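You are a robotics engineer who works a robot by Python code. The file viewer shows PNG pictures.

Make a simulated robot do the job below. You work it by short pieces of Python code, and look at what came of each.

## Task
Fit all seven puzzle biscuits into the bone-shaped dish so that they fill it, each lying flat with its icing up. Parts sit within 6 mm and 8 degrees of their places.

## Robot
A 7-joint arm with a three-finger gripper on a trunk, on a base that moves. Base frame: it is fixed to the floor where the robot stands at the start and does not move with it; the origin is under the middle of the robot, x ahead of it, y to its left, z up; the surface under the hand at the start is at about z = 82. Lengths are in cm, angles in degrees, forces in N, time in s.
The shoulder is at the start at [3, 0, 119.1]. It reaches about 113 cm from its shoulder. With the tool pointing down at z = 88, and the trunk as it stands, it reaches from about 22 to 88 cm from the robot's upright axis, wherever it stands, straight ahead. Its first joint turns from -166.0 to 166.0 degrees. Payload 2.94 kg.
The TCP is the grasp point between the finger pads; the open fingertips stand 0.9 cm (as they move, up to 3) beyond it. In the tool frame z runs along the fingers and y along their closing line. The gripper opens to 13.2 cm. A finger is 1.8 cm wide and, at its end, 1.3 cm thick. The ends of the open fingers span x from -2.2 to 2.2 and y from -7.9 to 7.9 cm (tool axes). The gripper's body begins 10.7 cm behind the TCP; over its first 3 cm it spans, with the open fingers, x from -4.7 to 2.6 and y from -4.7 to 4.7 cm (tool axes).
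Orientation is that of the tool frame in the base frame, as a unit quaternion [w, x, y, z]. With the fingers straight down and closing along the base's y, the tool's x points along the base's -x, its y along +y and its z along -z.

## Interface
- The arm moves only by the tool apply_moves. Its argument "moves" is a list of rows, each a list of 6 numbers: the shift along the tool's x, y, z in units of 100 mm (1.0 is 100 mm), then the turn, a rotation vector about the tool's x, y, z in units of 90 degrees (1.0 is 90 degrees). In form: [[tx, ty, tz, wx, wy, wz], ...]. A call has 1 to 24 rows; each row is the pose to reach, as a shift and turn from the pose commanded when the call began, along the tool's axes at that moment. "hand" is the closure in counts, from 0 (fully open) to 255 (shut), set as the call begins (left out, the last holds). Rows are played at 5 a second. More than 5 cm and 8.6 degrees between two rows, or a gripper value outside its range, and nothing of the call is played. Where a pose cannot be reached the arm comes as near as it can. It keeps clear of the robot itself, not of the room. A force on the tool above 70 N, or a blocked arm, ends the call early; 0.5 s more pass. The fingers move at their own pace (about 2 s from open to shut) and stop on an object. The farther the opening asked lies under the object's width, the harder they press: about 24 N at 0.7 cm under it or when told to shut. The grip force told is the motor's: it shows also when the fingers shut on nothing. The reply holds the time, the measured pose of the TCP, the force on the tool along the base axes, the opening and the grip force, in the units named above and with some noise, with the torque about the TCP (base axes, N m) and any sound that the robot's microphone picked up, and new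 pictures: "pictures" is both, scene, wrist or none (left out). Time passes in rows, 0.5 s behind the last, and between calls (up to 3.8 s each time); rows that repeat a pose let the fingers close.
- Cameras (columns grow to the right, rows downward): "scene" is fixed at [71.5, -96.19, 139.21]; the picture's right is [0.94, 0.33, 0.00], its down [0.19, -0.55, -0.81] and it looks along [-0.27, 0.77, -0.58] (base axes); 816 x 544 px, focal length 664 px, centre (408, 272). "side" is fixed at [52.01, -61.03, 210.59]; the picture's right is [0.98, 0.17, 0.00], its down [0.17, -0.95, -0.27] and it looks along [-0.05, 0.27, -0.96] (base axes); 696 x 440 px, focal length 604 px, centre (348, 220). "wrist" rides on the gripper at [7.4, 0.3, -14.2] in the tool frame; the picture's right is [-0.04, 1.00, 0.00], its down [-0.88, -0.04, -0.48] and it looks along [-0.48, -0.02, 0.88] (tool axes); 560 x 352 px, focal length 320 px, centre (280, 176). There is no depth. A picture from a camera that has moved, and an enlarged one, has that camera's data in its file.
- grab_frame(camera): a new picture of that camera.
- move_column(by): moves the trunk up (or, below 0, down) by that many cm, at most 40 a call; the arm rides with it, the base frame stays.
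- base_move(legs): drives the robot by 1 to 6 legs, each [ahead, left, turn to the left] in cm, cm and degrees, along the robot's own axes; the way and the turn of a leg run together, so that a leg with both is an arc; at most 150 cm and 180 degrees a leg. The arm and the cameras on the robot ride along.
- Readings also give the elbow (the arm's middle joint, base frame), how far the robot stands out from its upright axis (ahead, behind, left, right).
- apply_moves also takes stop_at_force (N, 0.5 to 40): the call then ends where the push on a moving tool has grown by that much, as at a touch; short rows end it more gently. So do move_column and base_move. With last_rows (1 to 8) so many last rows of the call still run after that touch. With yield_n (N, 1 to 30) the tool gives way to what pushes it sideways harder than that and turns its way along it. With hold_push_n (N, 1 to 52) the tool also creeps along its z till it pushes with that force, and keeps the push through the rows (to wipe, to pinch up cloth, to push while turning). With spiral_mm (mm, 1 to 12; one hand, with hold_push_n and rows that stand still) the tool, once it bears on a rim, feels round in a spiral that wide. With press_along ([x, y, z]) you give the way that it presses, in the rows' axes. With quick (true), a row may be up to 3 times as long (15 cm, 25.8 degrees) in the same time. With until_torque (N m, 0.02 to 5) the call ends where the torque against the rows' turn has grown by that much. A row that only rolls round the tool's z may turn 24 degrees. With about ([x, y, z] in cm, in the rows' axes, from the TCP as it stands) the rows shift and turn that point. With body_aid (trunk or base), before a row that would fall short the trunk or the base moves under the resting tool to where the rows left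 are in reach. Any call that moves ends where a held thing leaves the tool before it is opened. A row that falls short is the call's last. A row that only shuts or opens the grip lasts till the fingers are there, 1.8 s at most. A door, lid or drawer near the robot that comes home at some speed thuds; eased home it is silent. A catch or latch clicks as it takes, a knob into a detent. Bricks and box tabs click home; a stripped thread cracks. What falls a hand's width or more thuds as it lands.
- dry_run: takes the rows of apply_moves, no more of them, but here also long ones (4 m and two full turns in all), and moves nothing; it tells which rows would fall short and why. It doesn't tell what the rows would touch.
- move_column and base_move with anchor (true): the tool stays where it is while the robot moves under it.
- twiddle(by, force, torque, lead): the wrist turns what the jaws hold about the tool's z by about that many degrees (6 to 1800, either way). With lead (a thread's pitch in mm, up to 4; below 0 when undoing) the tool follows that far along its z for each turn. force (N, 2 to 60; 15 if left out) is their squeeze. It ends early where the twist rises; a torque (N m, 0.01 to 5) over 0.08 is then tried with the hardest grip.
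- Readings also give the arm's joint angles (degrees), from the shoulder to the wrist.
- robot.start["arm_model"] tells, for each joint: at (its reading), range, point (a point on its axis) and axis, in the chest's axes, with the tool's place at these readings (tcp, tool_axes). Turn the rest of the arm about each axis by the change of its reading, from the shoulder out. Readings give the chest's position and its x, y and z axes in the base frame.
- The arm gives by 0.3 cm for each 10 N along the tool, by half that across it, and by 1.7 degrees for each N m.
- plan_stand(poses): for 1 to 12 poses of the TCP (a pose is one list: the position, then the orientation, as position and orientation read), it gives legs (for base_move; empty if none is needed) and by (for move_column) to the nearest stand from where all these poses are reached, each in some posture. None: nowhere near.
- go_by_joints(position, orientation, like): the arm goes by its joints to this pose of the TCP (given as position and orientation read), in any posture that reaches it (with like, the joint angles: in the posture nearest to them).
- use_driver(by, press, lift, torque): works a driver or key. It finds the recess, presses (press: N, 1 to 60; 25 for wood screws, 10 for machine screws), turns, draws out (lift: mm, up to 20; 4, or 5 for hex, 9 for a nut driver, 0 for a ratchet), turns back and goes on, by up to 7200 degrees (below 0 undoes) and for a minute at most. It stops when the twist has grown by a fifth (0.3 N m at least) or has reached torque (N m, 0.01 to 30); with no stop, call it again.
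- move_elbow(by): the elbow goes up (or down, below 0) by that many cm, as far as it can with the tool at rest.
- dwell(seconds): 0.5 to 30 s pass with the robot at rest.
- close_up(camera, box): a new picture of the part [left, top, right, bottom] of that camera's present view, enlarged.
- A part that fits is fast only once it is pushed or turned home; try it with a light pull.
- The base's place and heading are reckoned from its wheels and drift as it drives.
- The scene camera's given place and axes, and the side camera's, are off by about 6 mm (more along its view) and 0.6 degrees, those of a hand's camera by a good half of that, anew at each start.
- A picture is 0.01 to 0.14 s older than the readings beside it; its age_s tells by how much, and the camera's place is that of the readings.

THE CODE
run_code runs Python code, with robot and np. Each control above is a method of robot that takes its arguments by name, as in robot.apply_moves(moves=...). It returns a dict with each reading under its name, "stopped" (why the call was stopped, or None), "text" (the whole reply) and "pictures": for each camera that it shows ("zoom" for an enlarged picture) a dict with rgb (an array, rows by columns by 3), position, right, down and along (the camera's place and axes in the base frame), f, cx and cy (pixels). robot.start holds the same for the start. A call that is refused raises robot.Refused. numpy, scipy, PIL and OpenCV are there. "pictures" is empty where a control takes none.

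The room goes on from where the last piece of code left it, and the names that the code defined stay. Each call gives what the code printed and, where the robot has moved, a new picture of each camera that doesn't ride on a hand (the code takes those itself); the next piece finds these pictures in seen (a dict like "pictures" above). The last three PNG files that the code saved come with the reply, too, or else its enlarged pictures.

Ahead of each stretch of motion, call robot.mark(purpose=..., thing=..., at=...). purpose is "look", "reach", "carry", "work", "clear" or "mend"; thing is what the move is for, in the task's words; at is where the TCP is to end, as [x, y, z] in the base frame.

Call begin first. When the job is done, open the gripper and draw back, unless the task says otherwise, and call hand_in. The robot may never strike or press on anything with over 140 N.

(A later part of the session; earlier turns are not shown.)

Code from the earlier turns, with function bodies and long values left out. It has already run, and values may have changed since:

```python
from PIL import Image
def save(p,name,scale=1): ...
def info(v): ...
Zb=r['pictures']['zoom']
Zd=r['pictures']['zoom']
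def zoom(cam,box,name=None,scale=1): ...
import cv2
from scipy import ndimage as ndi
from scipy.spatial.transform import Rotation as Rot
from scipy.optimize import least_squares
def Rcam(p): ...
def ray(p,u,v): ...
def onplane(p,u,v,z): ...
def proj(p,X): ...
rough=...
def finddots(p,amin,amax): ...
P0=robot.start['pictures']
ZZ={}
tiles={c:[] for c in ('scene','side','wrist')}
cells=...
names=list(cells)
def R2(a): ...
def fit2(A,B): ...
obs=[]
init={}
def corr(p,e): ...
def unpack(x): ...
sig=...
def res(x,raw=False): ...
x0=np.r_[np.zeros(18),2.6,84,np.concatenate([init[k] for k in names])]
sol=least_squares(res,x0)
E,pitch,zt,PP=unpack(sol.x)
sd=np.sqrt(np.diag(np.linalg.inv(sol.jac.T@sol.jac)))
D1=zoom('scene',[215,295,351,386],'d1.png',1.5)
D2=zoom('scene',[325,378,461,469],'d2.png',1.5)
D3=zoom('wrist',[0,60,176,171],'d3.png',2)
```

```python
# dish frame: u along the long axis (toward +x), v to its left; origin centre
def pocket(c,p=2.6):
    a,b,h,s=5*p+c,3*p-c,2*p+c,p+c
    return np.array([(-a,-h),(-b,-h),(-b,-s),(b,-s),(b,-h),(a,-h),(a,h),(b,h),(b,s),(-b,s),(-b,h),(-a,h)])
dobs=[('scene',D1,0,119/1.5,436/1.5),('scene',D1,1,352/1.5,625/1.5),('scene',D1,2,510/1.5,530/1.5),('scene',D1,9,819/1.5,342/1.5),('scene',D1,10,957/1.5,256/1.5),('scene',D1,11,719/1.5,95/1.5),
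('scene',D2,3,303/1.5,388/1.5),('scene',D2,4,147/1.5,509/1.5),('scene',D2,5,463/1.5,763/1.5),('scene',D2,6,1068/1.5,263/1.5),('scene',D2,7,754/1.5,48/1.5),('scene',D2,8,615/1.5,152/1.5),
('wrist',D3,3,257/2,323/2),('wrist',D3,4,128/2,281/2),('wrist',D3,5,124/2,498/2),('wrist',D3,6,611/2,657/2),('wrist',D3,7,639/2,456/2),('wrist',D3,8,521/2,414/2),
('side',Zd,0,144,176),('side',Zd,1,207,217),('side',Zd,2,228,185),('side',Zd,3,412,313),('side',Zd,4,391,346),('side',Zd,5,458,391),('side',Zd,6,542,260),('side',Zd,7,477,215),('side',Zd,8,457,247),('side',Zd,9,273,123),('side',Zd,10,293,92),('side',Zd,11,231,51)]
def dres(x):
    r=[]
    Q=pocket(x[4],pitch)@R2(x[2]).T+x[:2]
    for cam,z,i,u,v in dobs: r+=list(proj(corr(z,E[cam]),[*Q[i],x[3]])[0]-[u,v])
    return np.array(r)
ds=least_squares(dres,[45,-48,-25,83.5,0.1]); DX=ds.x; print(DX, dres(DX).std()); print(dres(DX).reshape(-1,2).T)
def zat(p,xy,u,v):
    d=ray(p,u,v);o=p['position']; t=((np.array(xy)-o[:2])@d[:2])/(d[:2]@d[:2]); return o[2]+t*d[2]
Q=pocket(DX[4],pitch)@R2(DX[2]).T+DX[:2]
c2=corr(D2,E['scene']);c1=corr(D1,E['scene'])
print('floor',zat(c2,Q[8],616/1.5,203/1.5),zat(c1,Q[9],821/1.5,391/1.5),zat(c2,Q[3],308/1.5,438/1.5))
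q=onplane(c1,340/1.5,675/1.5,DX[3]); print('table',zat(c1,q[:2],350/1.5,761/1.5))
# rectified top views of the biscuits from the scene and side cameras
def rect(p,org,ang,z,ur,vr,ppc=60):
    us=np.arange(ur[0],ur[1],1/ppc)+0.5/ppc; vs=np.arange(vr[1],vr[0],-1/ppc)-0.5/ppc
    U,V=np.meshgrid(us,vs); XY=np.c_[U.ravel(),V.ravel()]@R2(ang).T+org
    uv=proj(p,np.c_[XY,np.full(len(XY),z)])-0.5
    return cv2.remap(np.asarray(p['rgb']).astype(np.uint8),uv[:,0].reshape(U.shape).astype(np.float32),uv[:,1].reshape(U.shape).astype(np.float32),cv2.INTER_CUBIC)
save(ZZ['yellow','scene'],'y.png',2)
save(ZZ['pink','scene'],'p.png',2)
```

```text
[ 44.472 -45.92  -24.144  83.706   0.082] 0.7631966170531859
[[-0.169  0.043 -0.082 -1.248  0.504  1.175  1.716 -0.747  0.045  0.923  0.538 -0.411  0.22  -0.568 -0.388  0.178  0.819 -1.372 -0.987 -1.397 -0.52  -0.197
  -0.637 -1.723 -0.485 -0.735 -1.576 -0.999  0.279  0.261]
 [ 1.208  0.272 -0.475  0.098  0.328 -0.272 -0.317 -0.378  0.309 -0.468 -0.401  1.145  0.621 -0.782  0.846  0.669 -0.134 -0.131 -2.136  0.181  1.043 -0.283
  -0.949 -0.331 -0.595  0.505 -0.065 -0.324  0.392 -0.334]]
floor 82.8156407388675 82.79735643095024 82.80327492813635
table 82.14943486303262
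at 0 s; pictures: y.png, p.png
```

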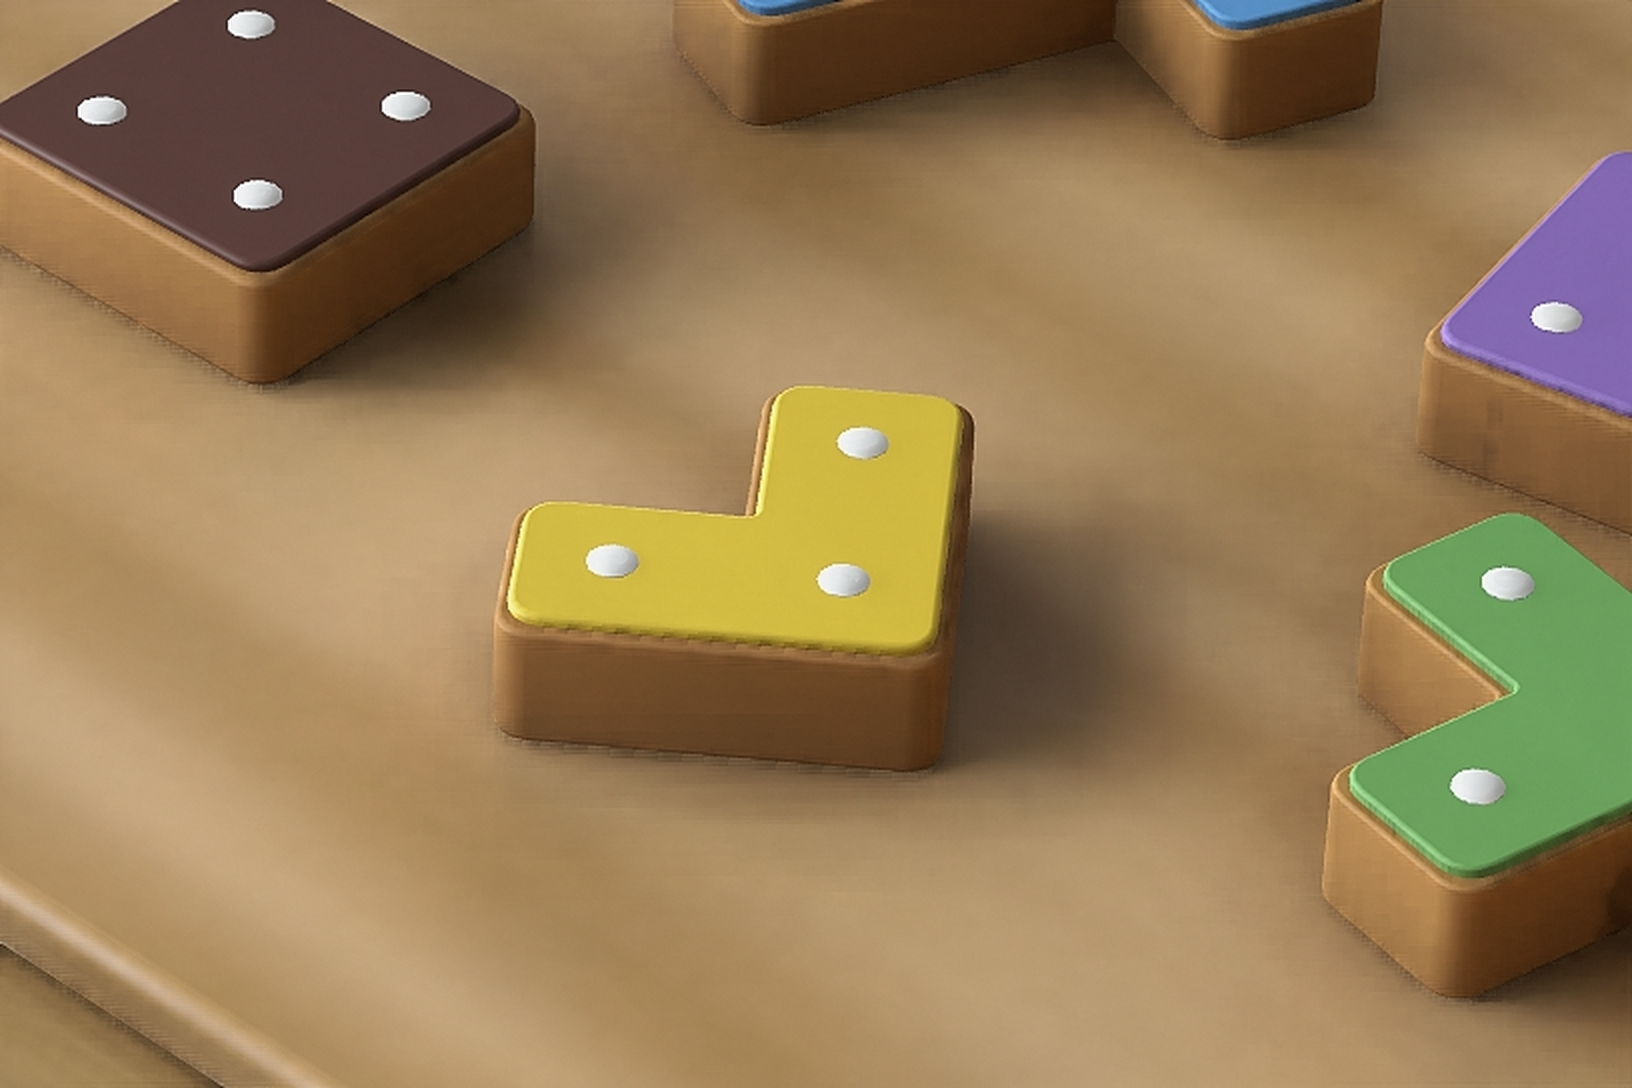

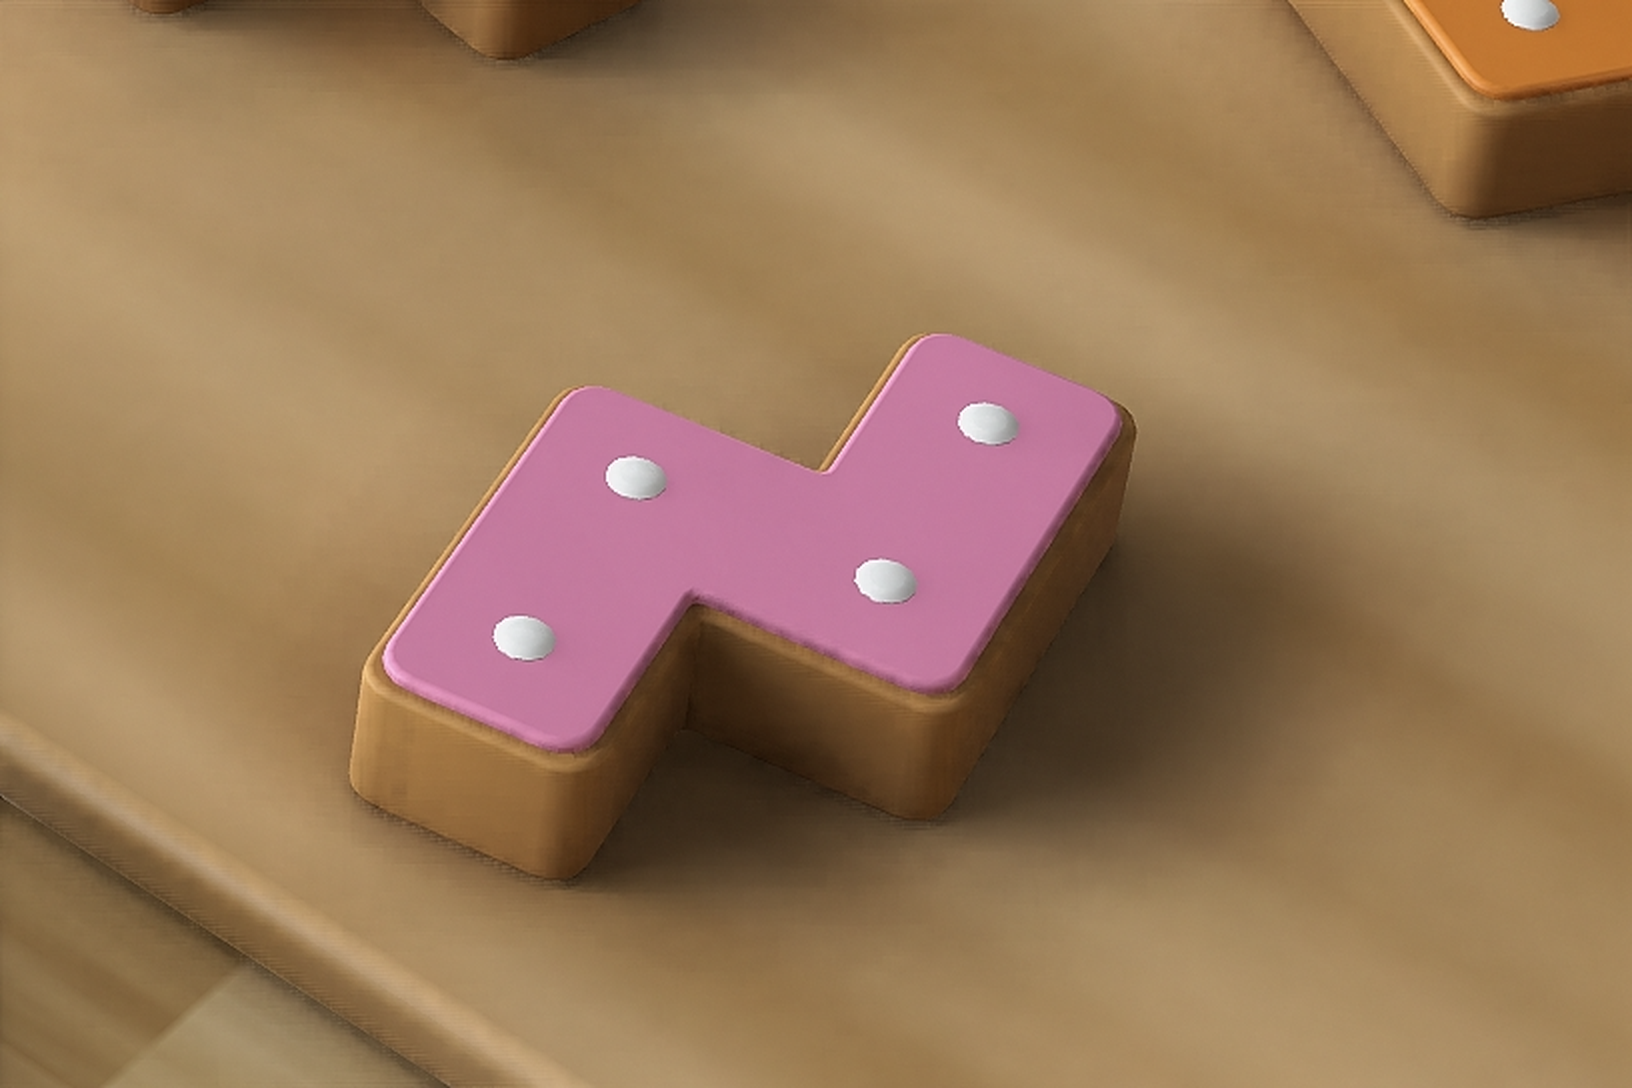

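```python
def outline(cl,g,p,rad=0.0,n=5):
    S=set(cl); ed={}
    for (i,j) in S:
        if (i,j-1) not in S: ed[(i,j)]=(i+1,j)
        if (i+1,j) not in S: ed[(i+1,j)]=(i+1,j+1)
        if (i,j+1) not in S: ed[(i+1,j+1)]=(i,j+1)
        if (i-1,j) not in S: ed[(i,j+1)]=(i,j)
    s=min(ed); L=[s]
    while ed[L[-1]]!=s: L.append(ed[L[-1]])
    L=np.array(L,float); out=[]
    for i in range(len(L)):
        a=L[i]-L[i-1]; b=L[(i+1)%len(L)]-L[i]; cr=a[0]*b[1]-a[1]*b[0]
        if cr==0: continue
        na=np.array([-a[1],a[0]]); nb=np.array([-b[1],b[0]])
        c=(L[i]-0.5)*p+g*(na+nb)
        if cr>0 and rad>0:
            cc=c+rad*(na+nb)
            for t in np.linspace(0,np.pi/2,n): out.append(cc-rad*(na*np.cos(t)+nb*np.sin(t)))
        else: out.append(c)
    return np.array(out)
def drawpoly(im,p,XY,z,col,sc):
    uv=proj(p,np.c_[XY,np.full(len(XY),z)])*sc-0.5
    cv2.polylines(im,[np.round(uv*16).astype(np.int32)],True,col,1,cv2.LINE_AA,4)
for k,cam in (('pink','scene'),('yellow','scene'),('brown','wrist')):
    p=corr(ZZ[k,cam],E[cam]); sc=3
    im=cv2.resize(np.asarray(p['rgb']).astype(np.uint8),None,fx=sc,fy=sc,interpolation=cv2.INTER_CUBIC)
    O=outline(cells[k],0.1,pitch,0.35)@R2(PP[k][2]).T+PP[k][:2]
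    drawpoly(im,p,O,zt-0.25,(0,0,255),sc); drawpoly(im,p,O,zt-1.85,(255,0,0),sc)
    H,Wd=im.shape[:2]
    Image.fromarray(im[max(0,H//2-520):H//2+540,Wd//2-750:Wd//2+600]).save(k+'_o.png')
# tilings
region={(i,j) for i in range(10) for j in range(4) if i in(0,1,8,9) or j in(1,2)}
def rotc(c,r):
    for _ in range(r): c=(-c[1],c[0])
    return c
plc={}
for k in names:
    L=[];seen_=set()
    for r in range(4):
        cl=[rotc(c,r) for c in cells[k]]
        for o in region:
            S=frozenset((c[0]+o[0],c[1]+o[1]) for c in cl)
            if S<=region and S not in seen_: seen_.add(S); L.append((r,o,S))
    plc[k]=L
sols=[]
def rec(free,left,cur):
    if not left: sols.append(dict(cur)); return
    c=min(free)
    for k in left:
        for pl in plc[k]:
            if c in pl[2] and pl[2]<=free:
                cur[k]=pl; rec(free-pl[2],[a for a in left if a!=k],cur); del cur[k]
rec(frozenset(region),names,{})
let={'brown':'O','blue':'J','purple':'P','yellow':'v','green':'T','orange':'S','pink':'Z'}
def show(s):
    for j in (3,2,1,0): print(' '.join(next((let[k] for k in s if (i,j) in s[k][2]),'.') for i in range(10)))
print(len(sols))
for i,s in enumerate(sols): print(i); show(s)
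```

```text
2
0
P P . . . . . . v v
P P P S S T Z Z v J
O O S S T T T Z Z J
O O . . . . . . J J
1
J J . . . . . . O O
J Z Z T T T S S O O
J v Z Z T S S P P P
v v . . . . . . P P
at 0 s; pictures: pink_o.png, yellow_o.png, brown_o.png
```

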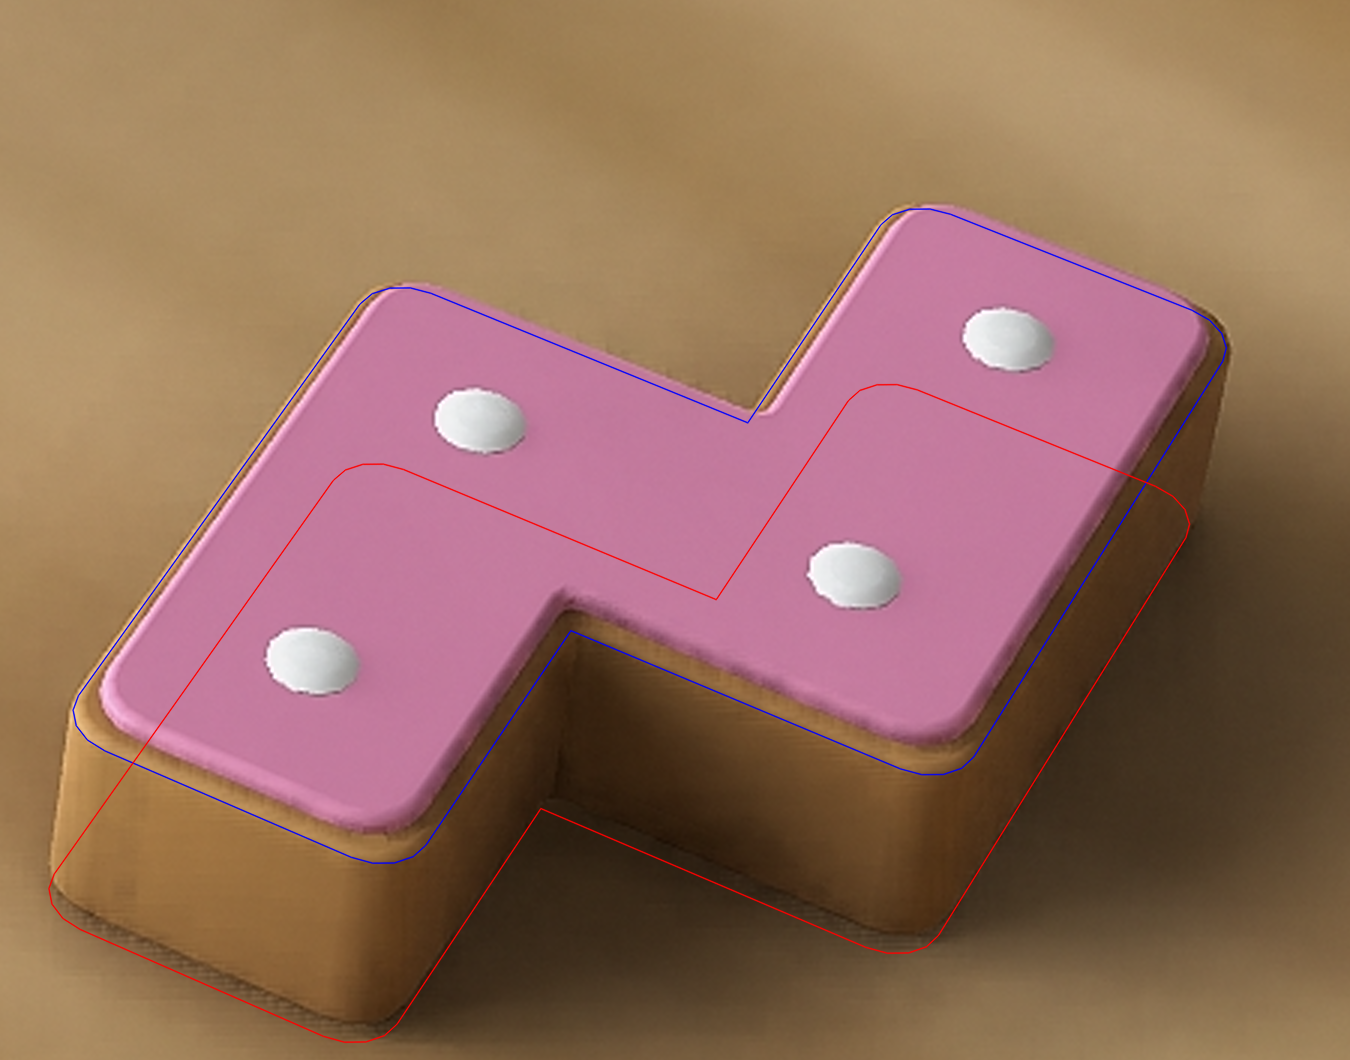

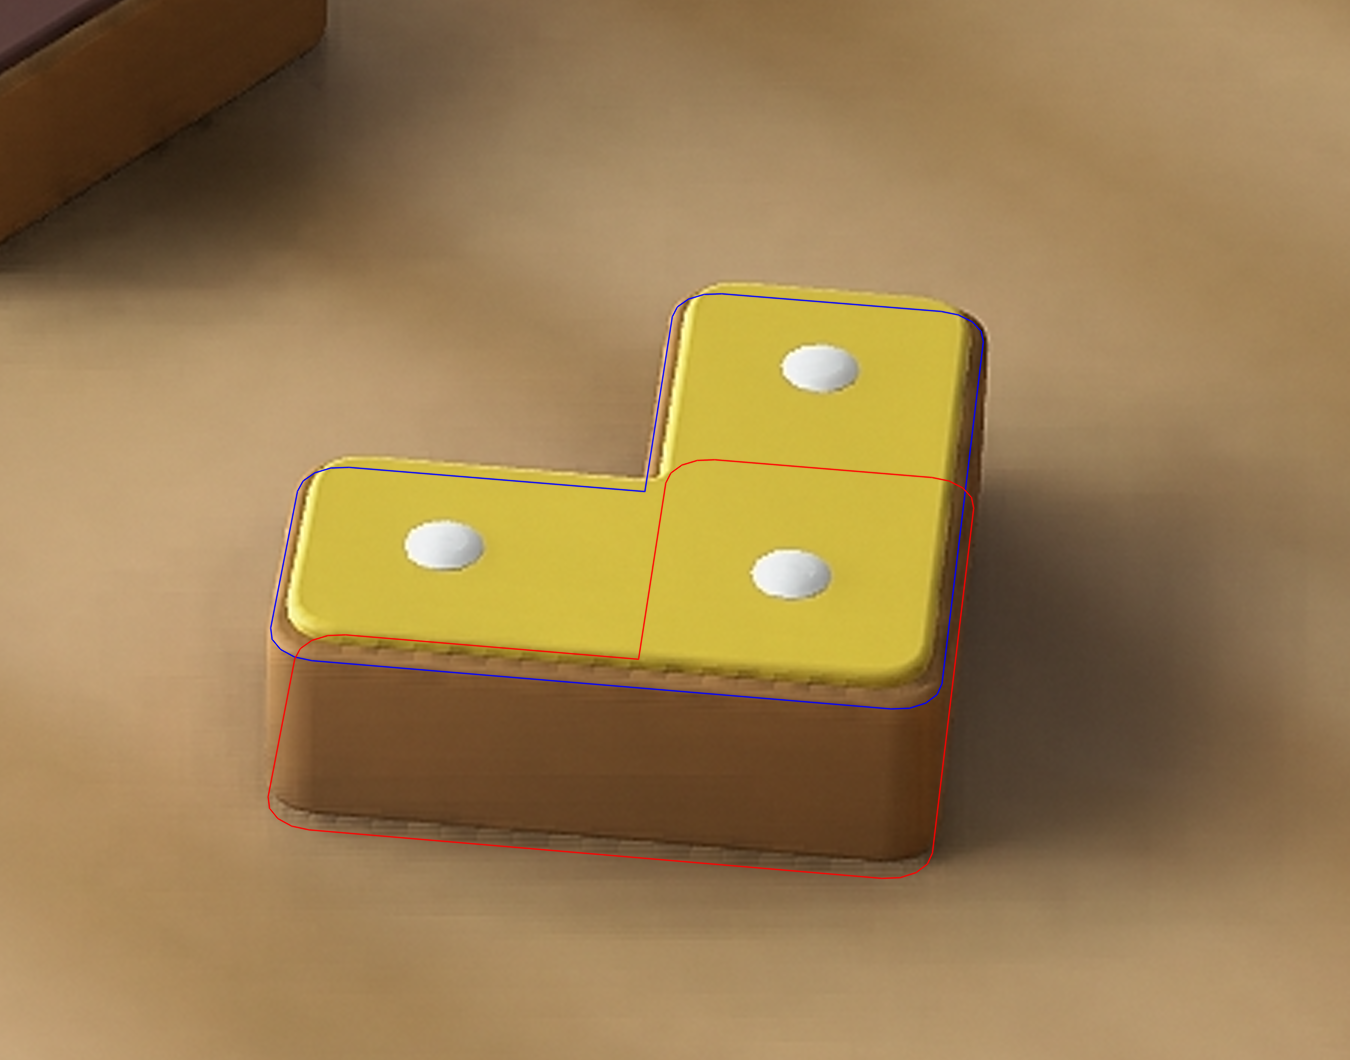

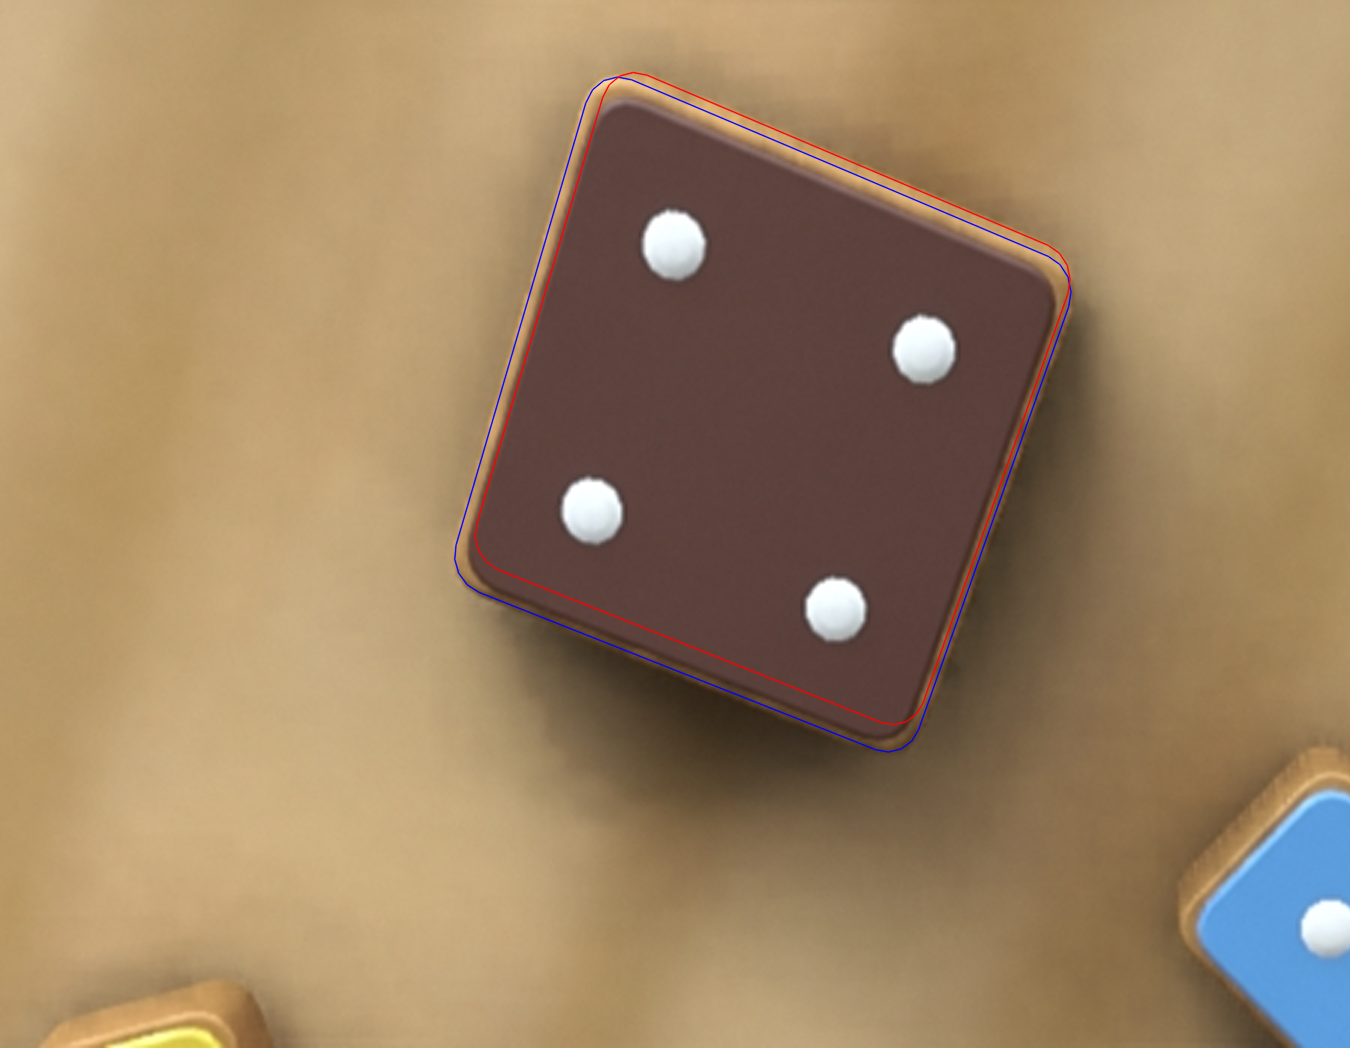

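```python
G0=zoom('scene',[350,5,486,96],'g0.png',1.5)
G1=zoom('wrist',[70,125,210,213],'g1.png',2)
G2=zoom('wrist',[340,100,540,226],'g2.png',2)
print(robot.start['text'])
r=robot.grab_frame(camera='wrist'); print(r.keys(), r['text']); print(info(r['pictures']['wrist']))
np.set_printoptions(precision=5)
print(r['pictures']['wrist']['position'],r['pictures']['wrist']['right'],robot.start['position'],robot.start['orientation'])
np.set_printoptions(precision=3)
```

```text
time: 0.0
position: [46.02, -19.25, 111.73]
orientation: [-0.001, -0.001, 1.0, 0.0]
force: [-0.7, -0.1, -0.4]
ft_torque: [0.02, -0.02, 0.01]
width: 13.21
finger_force: 0.1
joint angles: [24.1, -2.0, 23.9, 105.6, 0.1, 52.4, -24.2]
elbow: [13.23, -4.6, 160.66]
trunk travel left (down, up): [-25.5, 28.5]
robot x, y, heading: [-0.0, -0.09, 0.1]
stands out: [52.4, 27.0, 27.0, 27.9]
chest position: [0.36, 0.03, 119.09]
chest axes: [[1.0, 0.0, -0.0032], [0.0, 1.0, 0.0003], [0.0032, -0.0003, 1.0]]
dict_keys(['stopped', 'text', 'taken', 'pictures']) taken
{'position': array([ 38.6, -18.8, 125.9]), 'right': array([0.045, 0.999, 0.   ]), 'down': array([ 0.879, -0.04 ,  0.475]), 'along': array([ 0.474, -0.021, -0.88 ]), 'f': 320.3, 'cx': 280.0, 'cy': 176.0, 'age_s': 0.028, 'rgb': (352, 560, 3)}
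[ 38.6 -18.8 125.9] [0.0452 0.999  0.0001] [46.02, -19.25, 111.73] [-0.001, -0.001, 1.0, 0.0]
at 0 s; pictures: g0.png, g1.png, g2.png
```

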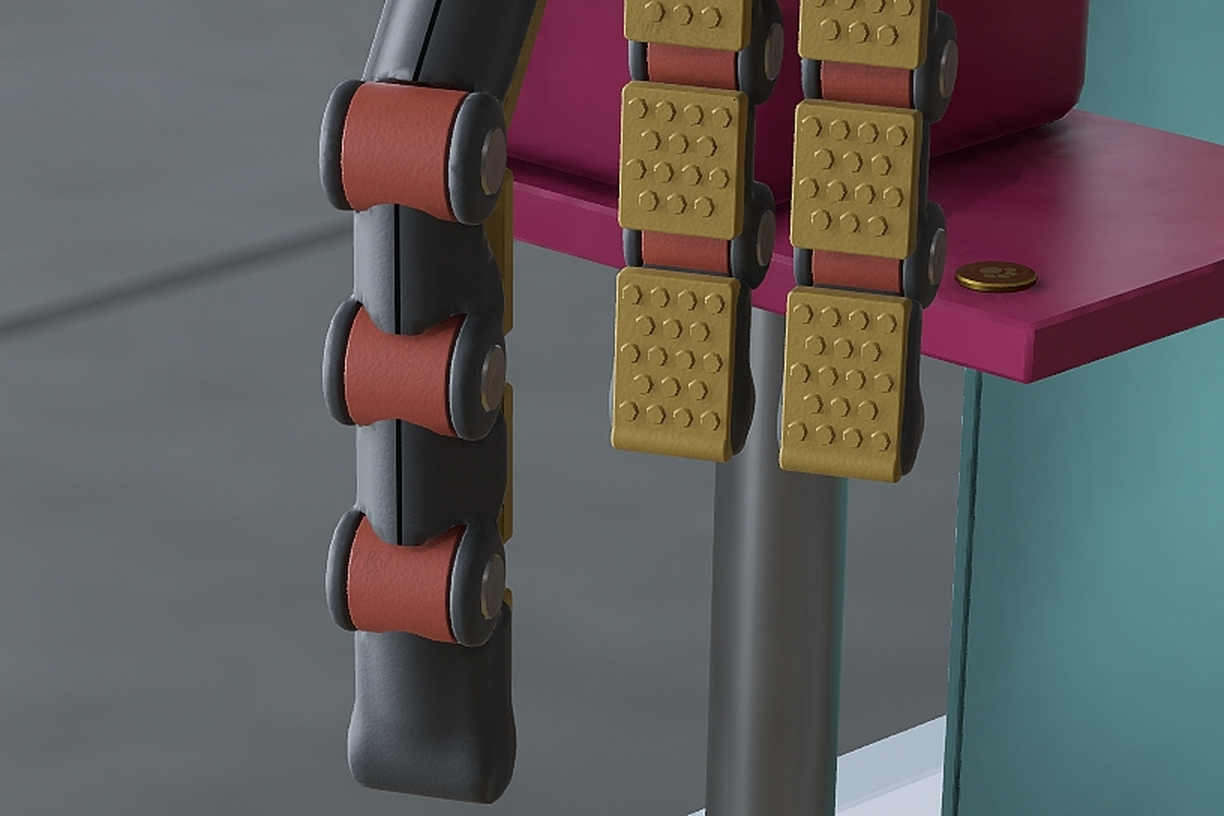

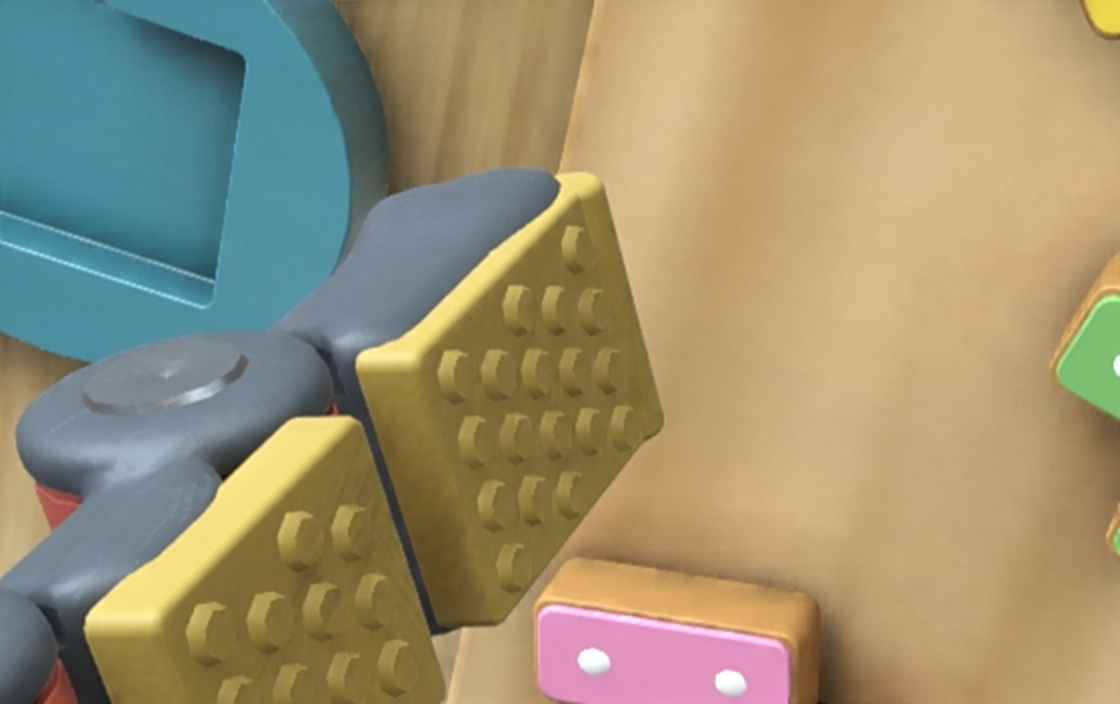

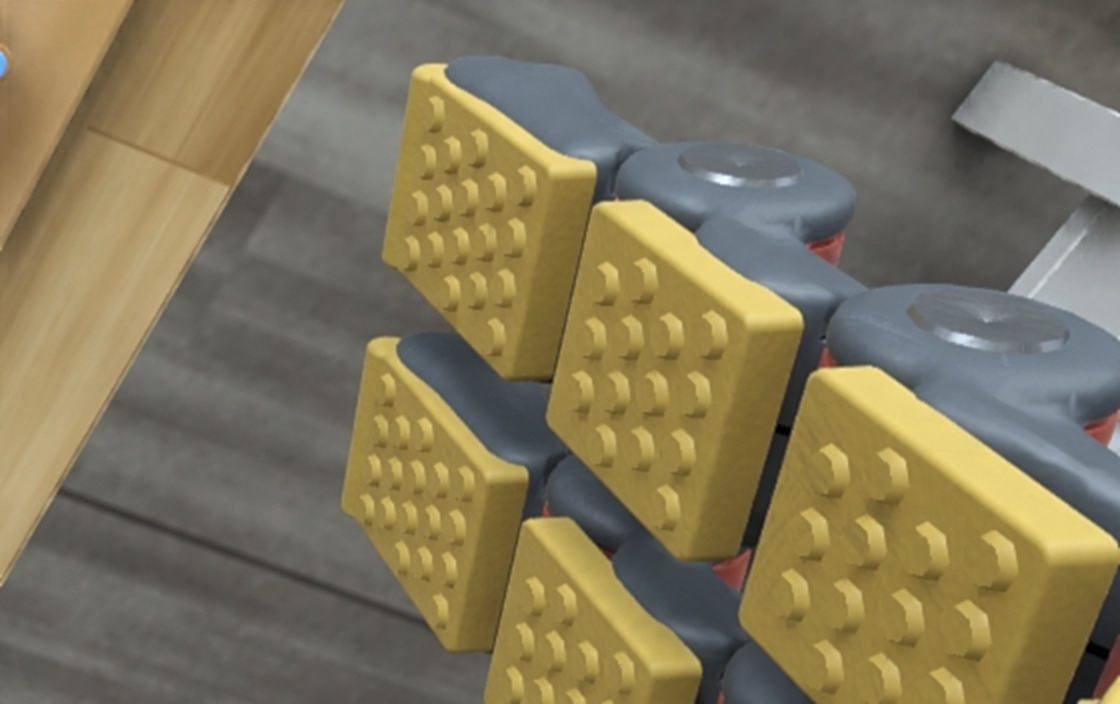

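```python
def q2R(q): return Rot.from_quat([q[1],q[2],q[3],q[0]]).as_matrix()
def R2q(R):
    q=Rot.from_matrix(R).as_quat(); return [q[3],q[0],q[1],q[2]]
Rdown=np.diag([-1.,1,-1])
def Ryaw(psi): return Rot.from_euler('z',psi,degrees=True).as_matrix()@Rdown
T0=np.array(robot.start['position']); R0=q2R(robot.start['orientation'])
g=corr(G0,E['scene'])
def ontool(p,u,v,T,R,ax,val):
    o=R.T@(p['position']-T); d=R.T@ray(p,u,v); return o+d*(val-o[ax])/d[ax]
for uv in [(611,449),(729,463),(779,470),(897,484),(618,267),(740,280)]: print(ontool(g,uv[0]/1.5,uv[1]/1.5,T0,R0,1,6.65))
for uv in [(348,786),(497,805)]: print(ontool(g,uv[0]/1.5,uv[1]/1.5,T0,R0,1,-7.5))
g1=corr(G1,E['wrist']); g2=corr(G2,E['wrist'])
for uv in [(598,172),(665,430),(412,352),(503,627)]: print('s',ontool(g1,uv[0]/2,uv[1]/2,T0,R0,1,-6.6))
for uv in [(414,65),(382,261),(368,339),(341,510)]: print('p',ontool(g2,uv[0]/2,uv[1]/2,T0,R0,1,6.6))
SOL=sols[1]
def target(k,du=0,dv=0):
    r,o,_=SOL[k]
    return np.r_[DX[:2]+R2(DX[2])@((np.array(o)-[4.5,1.5])*pitch+[du,dv]),DX[2]+90*r]
for k in names: print(k,SOL[k][:2],PP[k],target(k))
CMD=[T0.copy(),R0.copy()]
def rows_for(poses):
    T,R=CMD
    return [list(np.r_[R.T@(p-T)/10,Rot.from_matrix(R.T@Rr).as_rotvec()/(np.pi/2)]) for p,Rr in poses]
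gp=PP['blue'][:2]+R2(PP['blue'][2])@[pitch-0.15,0]
print(gp)
print(robot.dry_run(moves=rows_for([(np.r_[gp,91],Ryaw(43.5)),(np.r_[gp,86.5],Ryaw(43.5)),(np.r_[34.4,-40,91],Ryaw(66)),(np.r_[34.4,-40,86.5],Ryaw(66)),(np.r_[52,-28,91],Ryaw(-78)),(np.r_[33,-44,86.5],Ryaw(-114)),(np.r_[60,-20,86.5],Ryaw(-104)),(np.r_[75,-27,86.5],Ryaw(-56))]))['text'])
```

```text
[2.361 6.65  0.662]
[0.537 6.65  0.657]
[-0.231  6.65   0.67 ]
[-2.027  6.65   0.665]
[ 2.313  6.65  -1.974]
[ 0.462  6.65  -1.986]
[ 1.247 -7.5    0.678]
[-0.785 -7.5    0.656]
s [ 1.078 -6.6    0.847]
s [-0.797 -6.6    0.836]
s [ 1.167 -6.6   -1.827]
s [-0.654 -6.6   -1.774]
p [2.523 6.6   0.318]
p [0.749 6.6   0.319]
p [-0.028  6.6    0.347]
p [-1.823  6.6    0.329]
brown (0, (8, 3)) [ 42.164 -20.062 -23.307] [ 54.346 -46.083 -24.144]
blue (1, (0, 1)) [ 47.927 -16.1    43.524] [ 33.292 -42.33   65.856]
purple (1, (9, 0)) [ 58.64  -20.637 -14.386] [ 53.53  -54.243  65.856]
yellow (0, (0, 0)) [ 49.745 -28.838  12.169] [ 32.231 -44.696 -24.144]
green (0, (3, 2)) [ 59.264 -25.827 -36.915] [ 41.452 -43.145 -24.144]
orange (0, (5, 1)) [ 72.421 -25.901 -55.878] [ 45.124 -47.633 -24.144]
pink (0, (1, 2)) [ 65.768 -40.688  76.742] [ 36.719 -41.024 -24.144]
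[ 49.699 -14.418]
every row is in reach
at 0 s; pictures: scene, side
```

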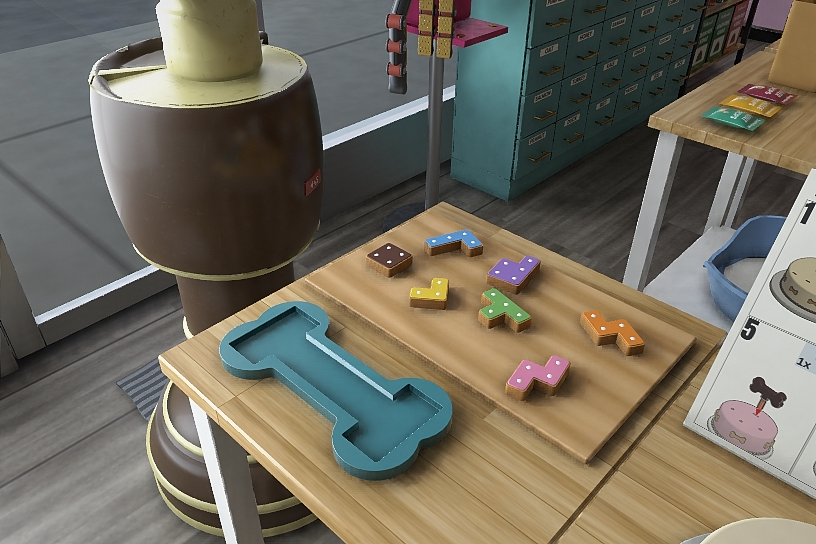

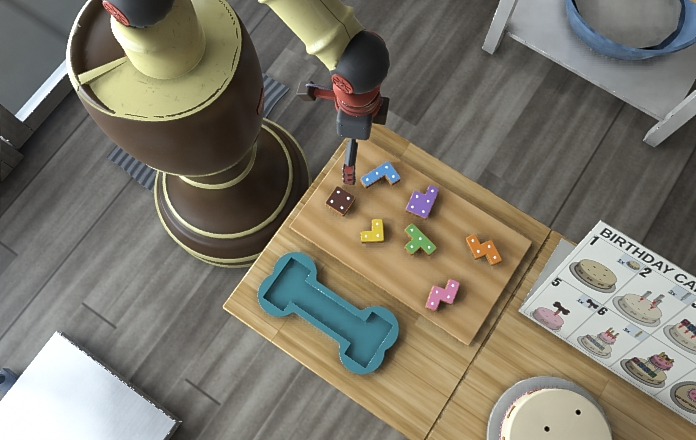

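```python
CMD=[T0.copy(),Rdown.copy()]; PSI=[0.0]
LAST=[robot.start]; LOG=[]
def yaw_of(R):
    M=R@Rdown.T; return np.degrees(np.arctan2(M[1,0]-M[0,1],M[0,0]+M[1,1]))
def play(pl,hand=None,**kw):
    # pl: list of (xyz, psi)
    poses=[(np.array(p,float),Ryaw(a)) for p,a in pl]
    args=dict(moves=[[float(x) for x in r] for r in rows_for(poses)],**kw)
    if hand is not None: args['hand']=int(hand)
    r=robot.apply_moves(**args)
    CMD[0],CMD[1]=poses[-1][0].copy(),poses[-1][1].copy(); PSI[0]=pl[-1][1]
    LAST[0]=r; LOG.append((CMD[0].copy(),PSI[0],r))
    R=q2R(r['orientation'])
    print('t',r['time'],'rows',len(pl),'stopped',r['stopped'],'pos',r['position'],'err',np.array(r['position'])-CMD[0],'yaw',round(yaw_of(R),2),'cmd',round(PSI[0],2),'tilt',np.degrees(R[:2,2]),'F',r['force'],'w',r['width'],'grip',r['finger_force'])
    if r['stopped'] or 'sound' in r['text']: print(r['text'])
    return r
def bez(C,t):
    C=[np.array(c,float) for c in C]
    while len(C)>1: C=[(1-t)*a+t*b for a,b in zip(C[:-1],C[1:])]
    return C[0]
def path(ctrl,psi1,step=3.5,dang=8.0,turn=(0.0,1.0),nmin=3):
    C=[CMD[0]]+list(ctrl); ts=np.linspace(0,1,400)
    P=np.array([bez(C,t) for t in ts])
    s=np.r_[0,np.cumsum(np.linalg.norm(np.diff(P,axis=0),axis=1))]; s/=max(s[-1],1e-9)
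    A=PSI[0]+(psi1-PSI[0])*np.clip((s-turn[0])/(turn[1]-turn[0]),0,1)
    c=np.r_[0,np.cumsum(np.maximum(np.linalg.norm(np.diff(P,axis=0),axis=1)/step,abs(np.diff(A))/dang))]
    n=nmin
    while True:
        w=np.minimum(1,np.minimum((np.arange(n)+0.7)/2.7,(n-np.arange(n)-0.5)/3.0))
        if w.sum()>=c[-1]: break
        n+=1
    cc=np.cumsum(w)/w.sum()*c[-1]
    assert n<=24,n
    return [(np.array([np.interp(x,c,P[:,i]) for i in range(3)]),float(np.interp(x,c,A))) for x in cc]
goal=np.r_[gp,90.5]
robot.mark(purpose='reach',thing='blue puzzle biscuit',at=[float(gp[0]),float(gp[1]),86.8])
r=play(path([np.r_[gp,100],goal],43.5),hand=160)
print(r['text'])
Wp=robot.grab_frame(camera='wrist')['pictures']['wrist']; save(Wp,'w1.png',2); print(info(Wp))
u,v=proj(corr(P0['scene'],E['scene']),[*gp,87])[0]
G3=zoom('scene',[int(u-68),int(v-45),int(u+68),int(v+45)],'g3.png',1.5)
```

```text
t 3.1 rows 9 stopped None pos [49.54, -14.24, 90.64] err [-0.159  0.178  0.14 ] yaw 43.54 cmd 43.5 tilt [-0.127  0.319] F [0.7, 0.7, -0.4] w 4.93 grip 0.1
time: 3.1
position: [49.54, -14.24, 90.64]
orientation: [0.0, -0.371, 0.929, 0.003]
force: [0.7, 0.7, -0.4]
ft_torque: [0.01, 0.01, -0.01]
width: 4.93
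finger_force: 0.1
joint angles: [17.1, 13.8, 35.7, 102.1, 0.3, 28.4, -61.1]
elbow: [27.33, -7.41, 152.19]
joints allow a turn about the tool's z of: [230.0, -110.0]
trunk travel left (down, up): [-25.5, 28.5]
robot x, y, heading: [-0.0, -0.09, 0.1]
stands out: [55.8, 27.0, 27.0, 27.0]
chest position: [0.61, -0.02, 118.97]
chest axes: [[1.0, 0.0, -0.004], [0.0, 1.0, 0.0002], [0.004, -0.0002, 1.0]]
{'position': array([ 44.06, -19.11, 104.83]), 'right': array([-0.657,  0.754,  0.006]), 'down': array([0.665, 0.576, 0.476]), 'along': array([ 0.355,  0.316, -0.88 ]), 'f': 320.3, 'cx': 280.0, 'cy': 176.0, 'age_s': 0.045, 'rgb': (352, 560, 3)}
at 3 s; pictures: scene, side, w1.png, g3.png
```

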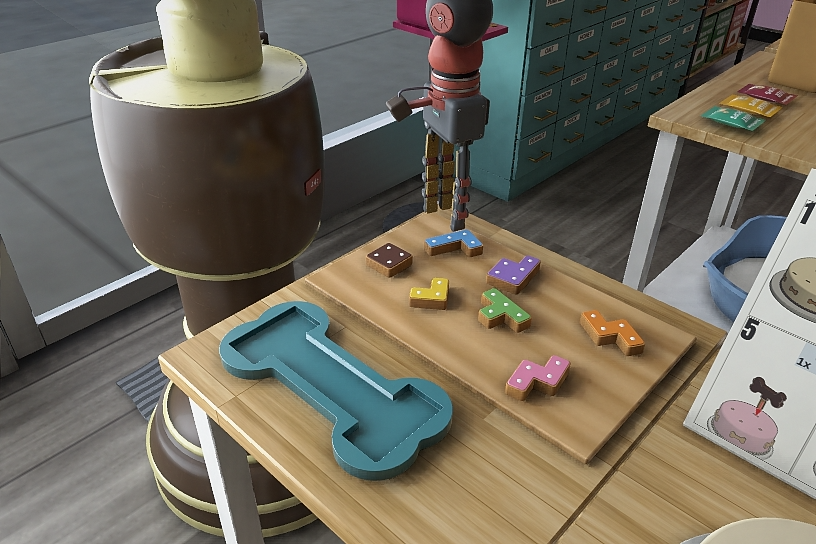

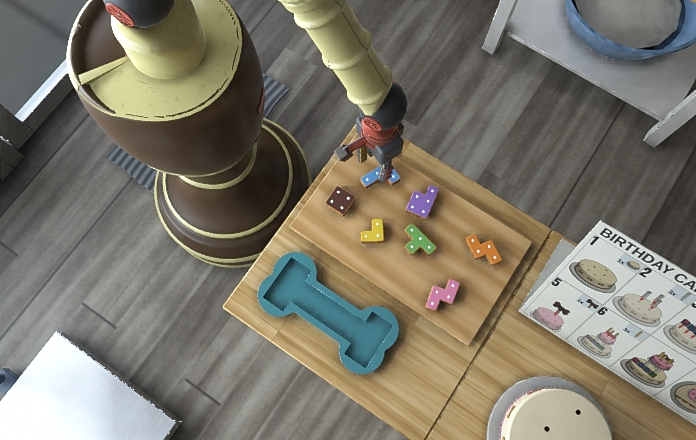

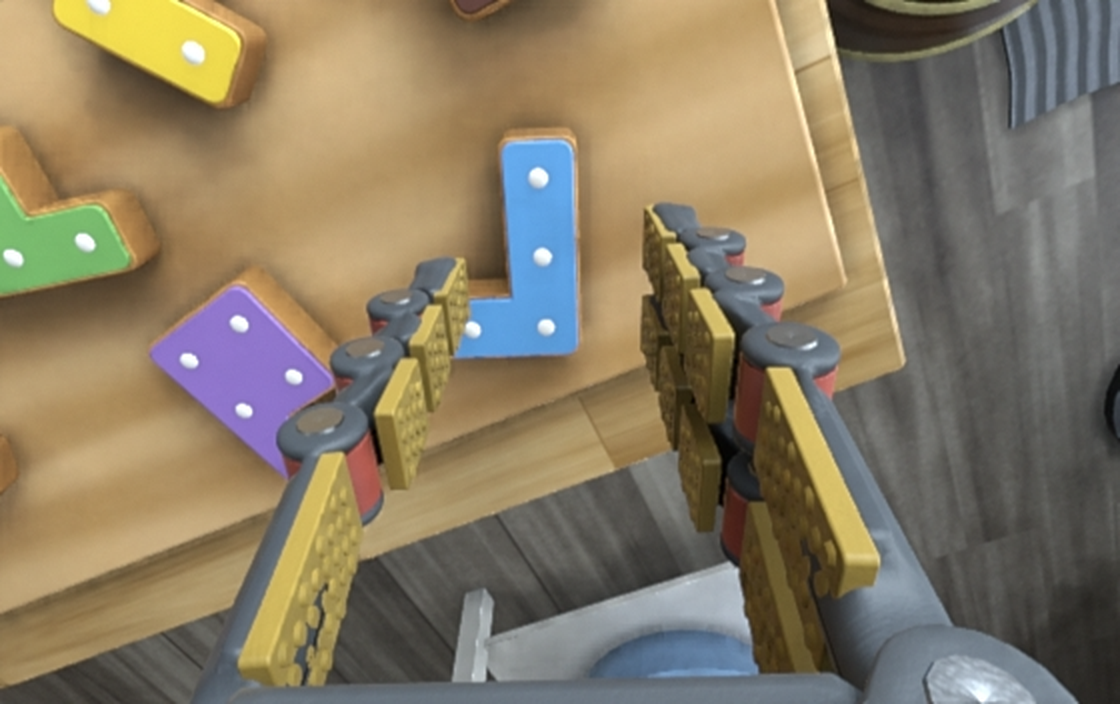

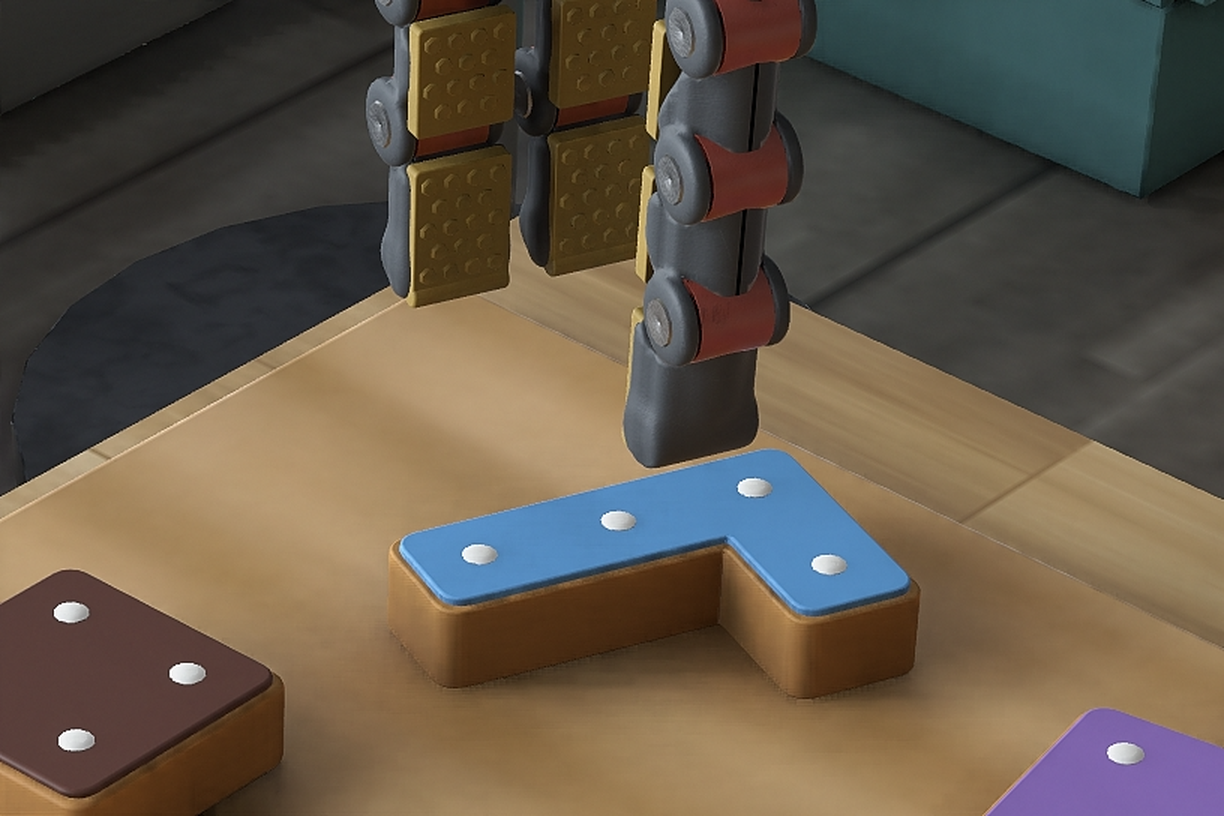

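```python
def dot_near(p,uv,rad,maxd):
    im=np.asarray(p['rgb']).astype(float); H,Wd=im.shape[:2]
    mn=im.min(2); mx=im.max(2)
    m=(mn>105)&((mx-mn)<0.22*mx)
    m=ndi.binary_fill_holes(ndi.binary_opening(m,iterations=1))
    L,n=ndi.label(m); best=None
    for i,sl in enumerate(ndi.find_objects(L)):
        ys,xs=np.nonzero(L[sl]==i+1); ys=ys+sl[0].start; xs=xs+sl[1].start
        if xs.min()==0 or ys.min()==0 or xs.max()==Wd-1 or ys.max()==H-1: continue
        a=len(xs)/(np.pi*rad*rad)
        if not 0.45<a<1.6: continue
        c=np.array([xs.mean()+.5,ys.mean()+.5]); d=np.linalg.norm(c-uv)
        if d<maxd and (best is None or d<best[0]): best=(d,c,a)
    return best
def zoom_at(cam,full,X,k=6):
    H,Wd=full['rgb'].shape[:2]; w,h=Wd/k,H/k
    u,v=proj(corr(full,E[cam]),X)[0]
    if not(0<u<Wd and 0<v<H): return None
    l=int(np.clip(u-w/2,0,Wd-w)); t=int(np.clip(v-h/2,0,H-h))
    return zoom(cam,[l,t,l+int(round(w)),t+int(h)])
def dots3(k,pose,z): 
    return np.c_[np.array(cells[k])*pitch@R2(pose[2]).T+pose[:2],np.full(len(cells[k]),z)]
def measure(cam,full,X,k,tol=0.8):
    z=zoom_at(cam,full,X.mean(0),k); out=[]
    if z is None: return None,out
    c=corr(z,E[cam]); uv=proj(c,X)
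    for i in range(len(X)):
        d=X[i]-c['position']; dep=d@c['along']; dist=np.linalg.norm(d)
        s=c['f']/dep; el=abs(d[2])/dist
        rad=0.285*s*np.sqrt((0.25+0.75*el)*dist/dep)
        b=dot_near(z,uv[i],rad,tol*s)
        if b: out.append((i,b[1][0],b[1][1],round(b[2],2),round(b[0]/s,2)))
    return z,out
wobs=[]
for k in ('blue','purple','green','yellow'):
    z,o=measure('wrist',Wp,dots3(k,PP[k],zt),2.5); print(k,np.array(o)); 
    if z is not None: print(z['position'],z['along'])
    wobs+=[(k,z,*q) for q in o]
G4=zoom('wrist',[190,85,370,198],'g4.png',2.5)
u,v=proj(corr(P0['side'],E['side']),[*gp,88])[0]
G5=zoom('side',[int(u-58),int(v-36),int(u+58),int(v+37)],'g5.png',2)
```

```text
blue [[  0.    292.904  56.246   1.      0.16 ]
 [  1.    298.129 155.02    0.98    0.16 ]
 [  2.    302.936 242.912   0.98    0.15 ]
 [  3.    210.362 246.045   0.98    0.15 ]]
[ 44.06 -19.11 104.83] [ 0.355  0.316 -0.88 ]
purple [[  0.    259.067  98.945   1.06    0.12 ]
 [  1.    326.82  164.959   1.06    0.13 ]
 [  2.    196.418 144.821   1.03    0.11 ]
 [  3.    264.882 207.204   1.03    0.12 ]]
[ 44.06 -19.11 104.83] [ 0.355  0.316 -0.88 ]
green [[  0.    106.353 181.928   1.08    0.1  ]
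 [  1.     16.598 201.109   1.08    0.09 ]]
[ 44.06 -19.11 104.83] [ 0.355  0.316 -0.88 ]
yellow []
at 3 s; pictures: g4.png, g5.png
```

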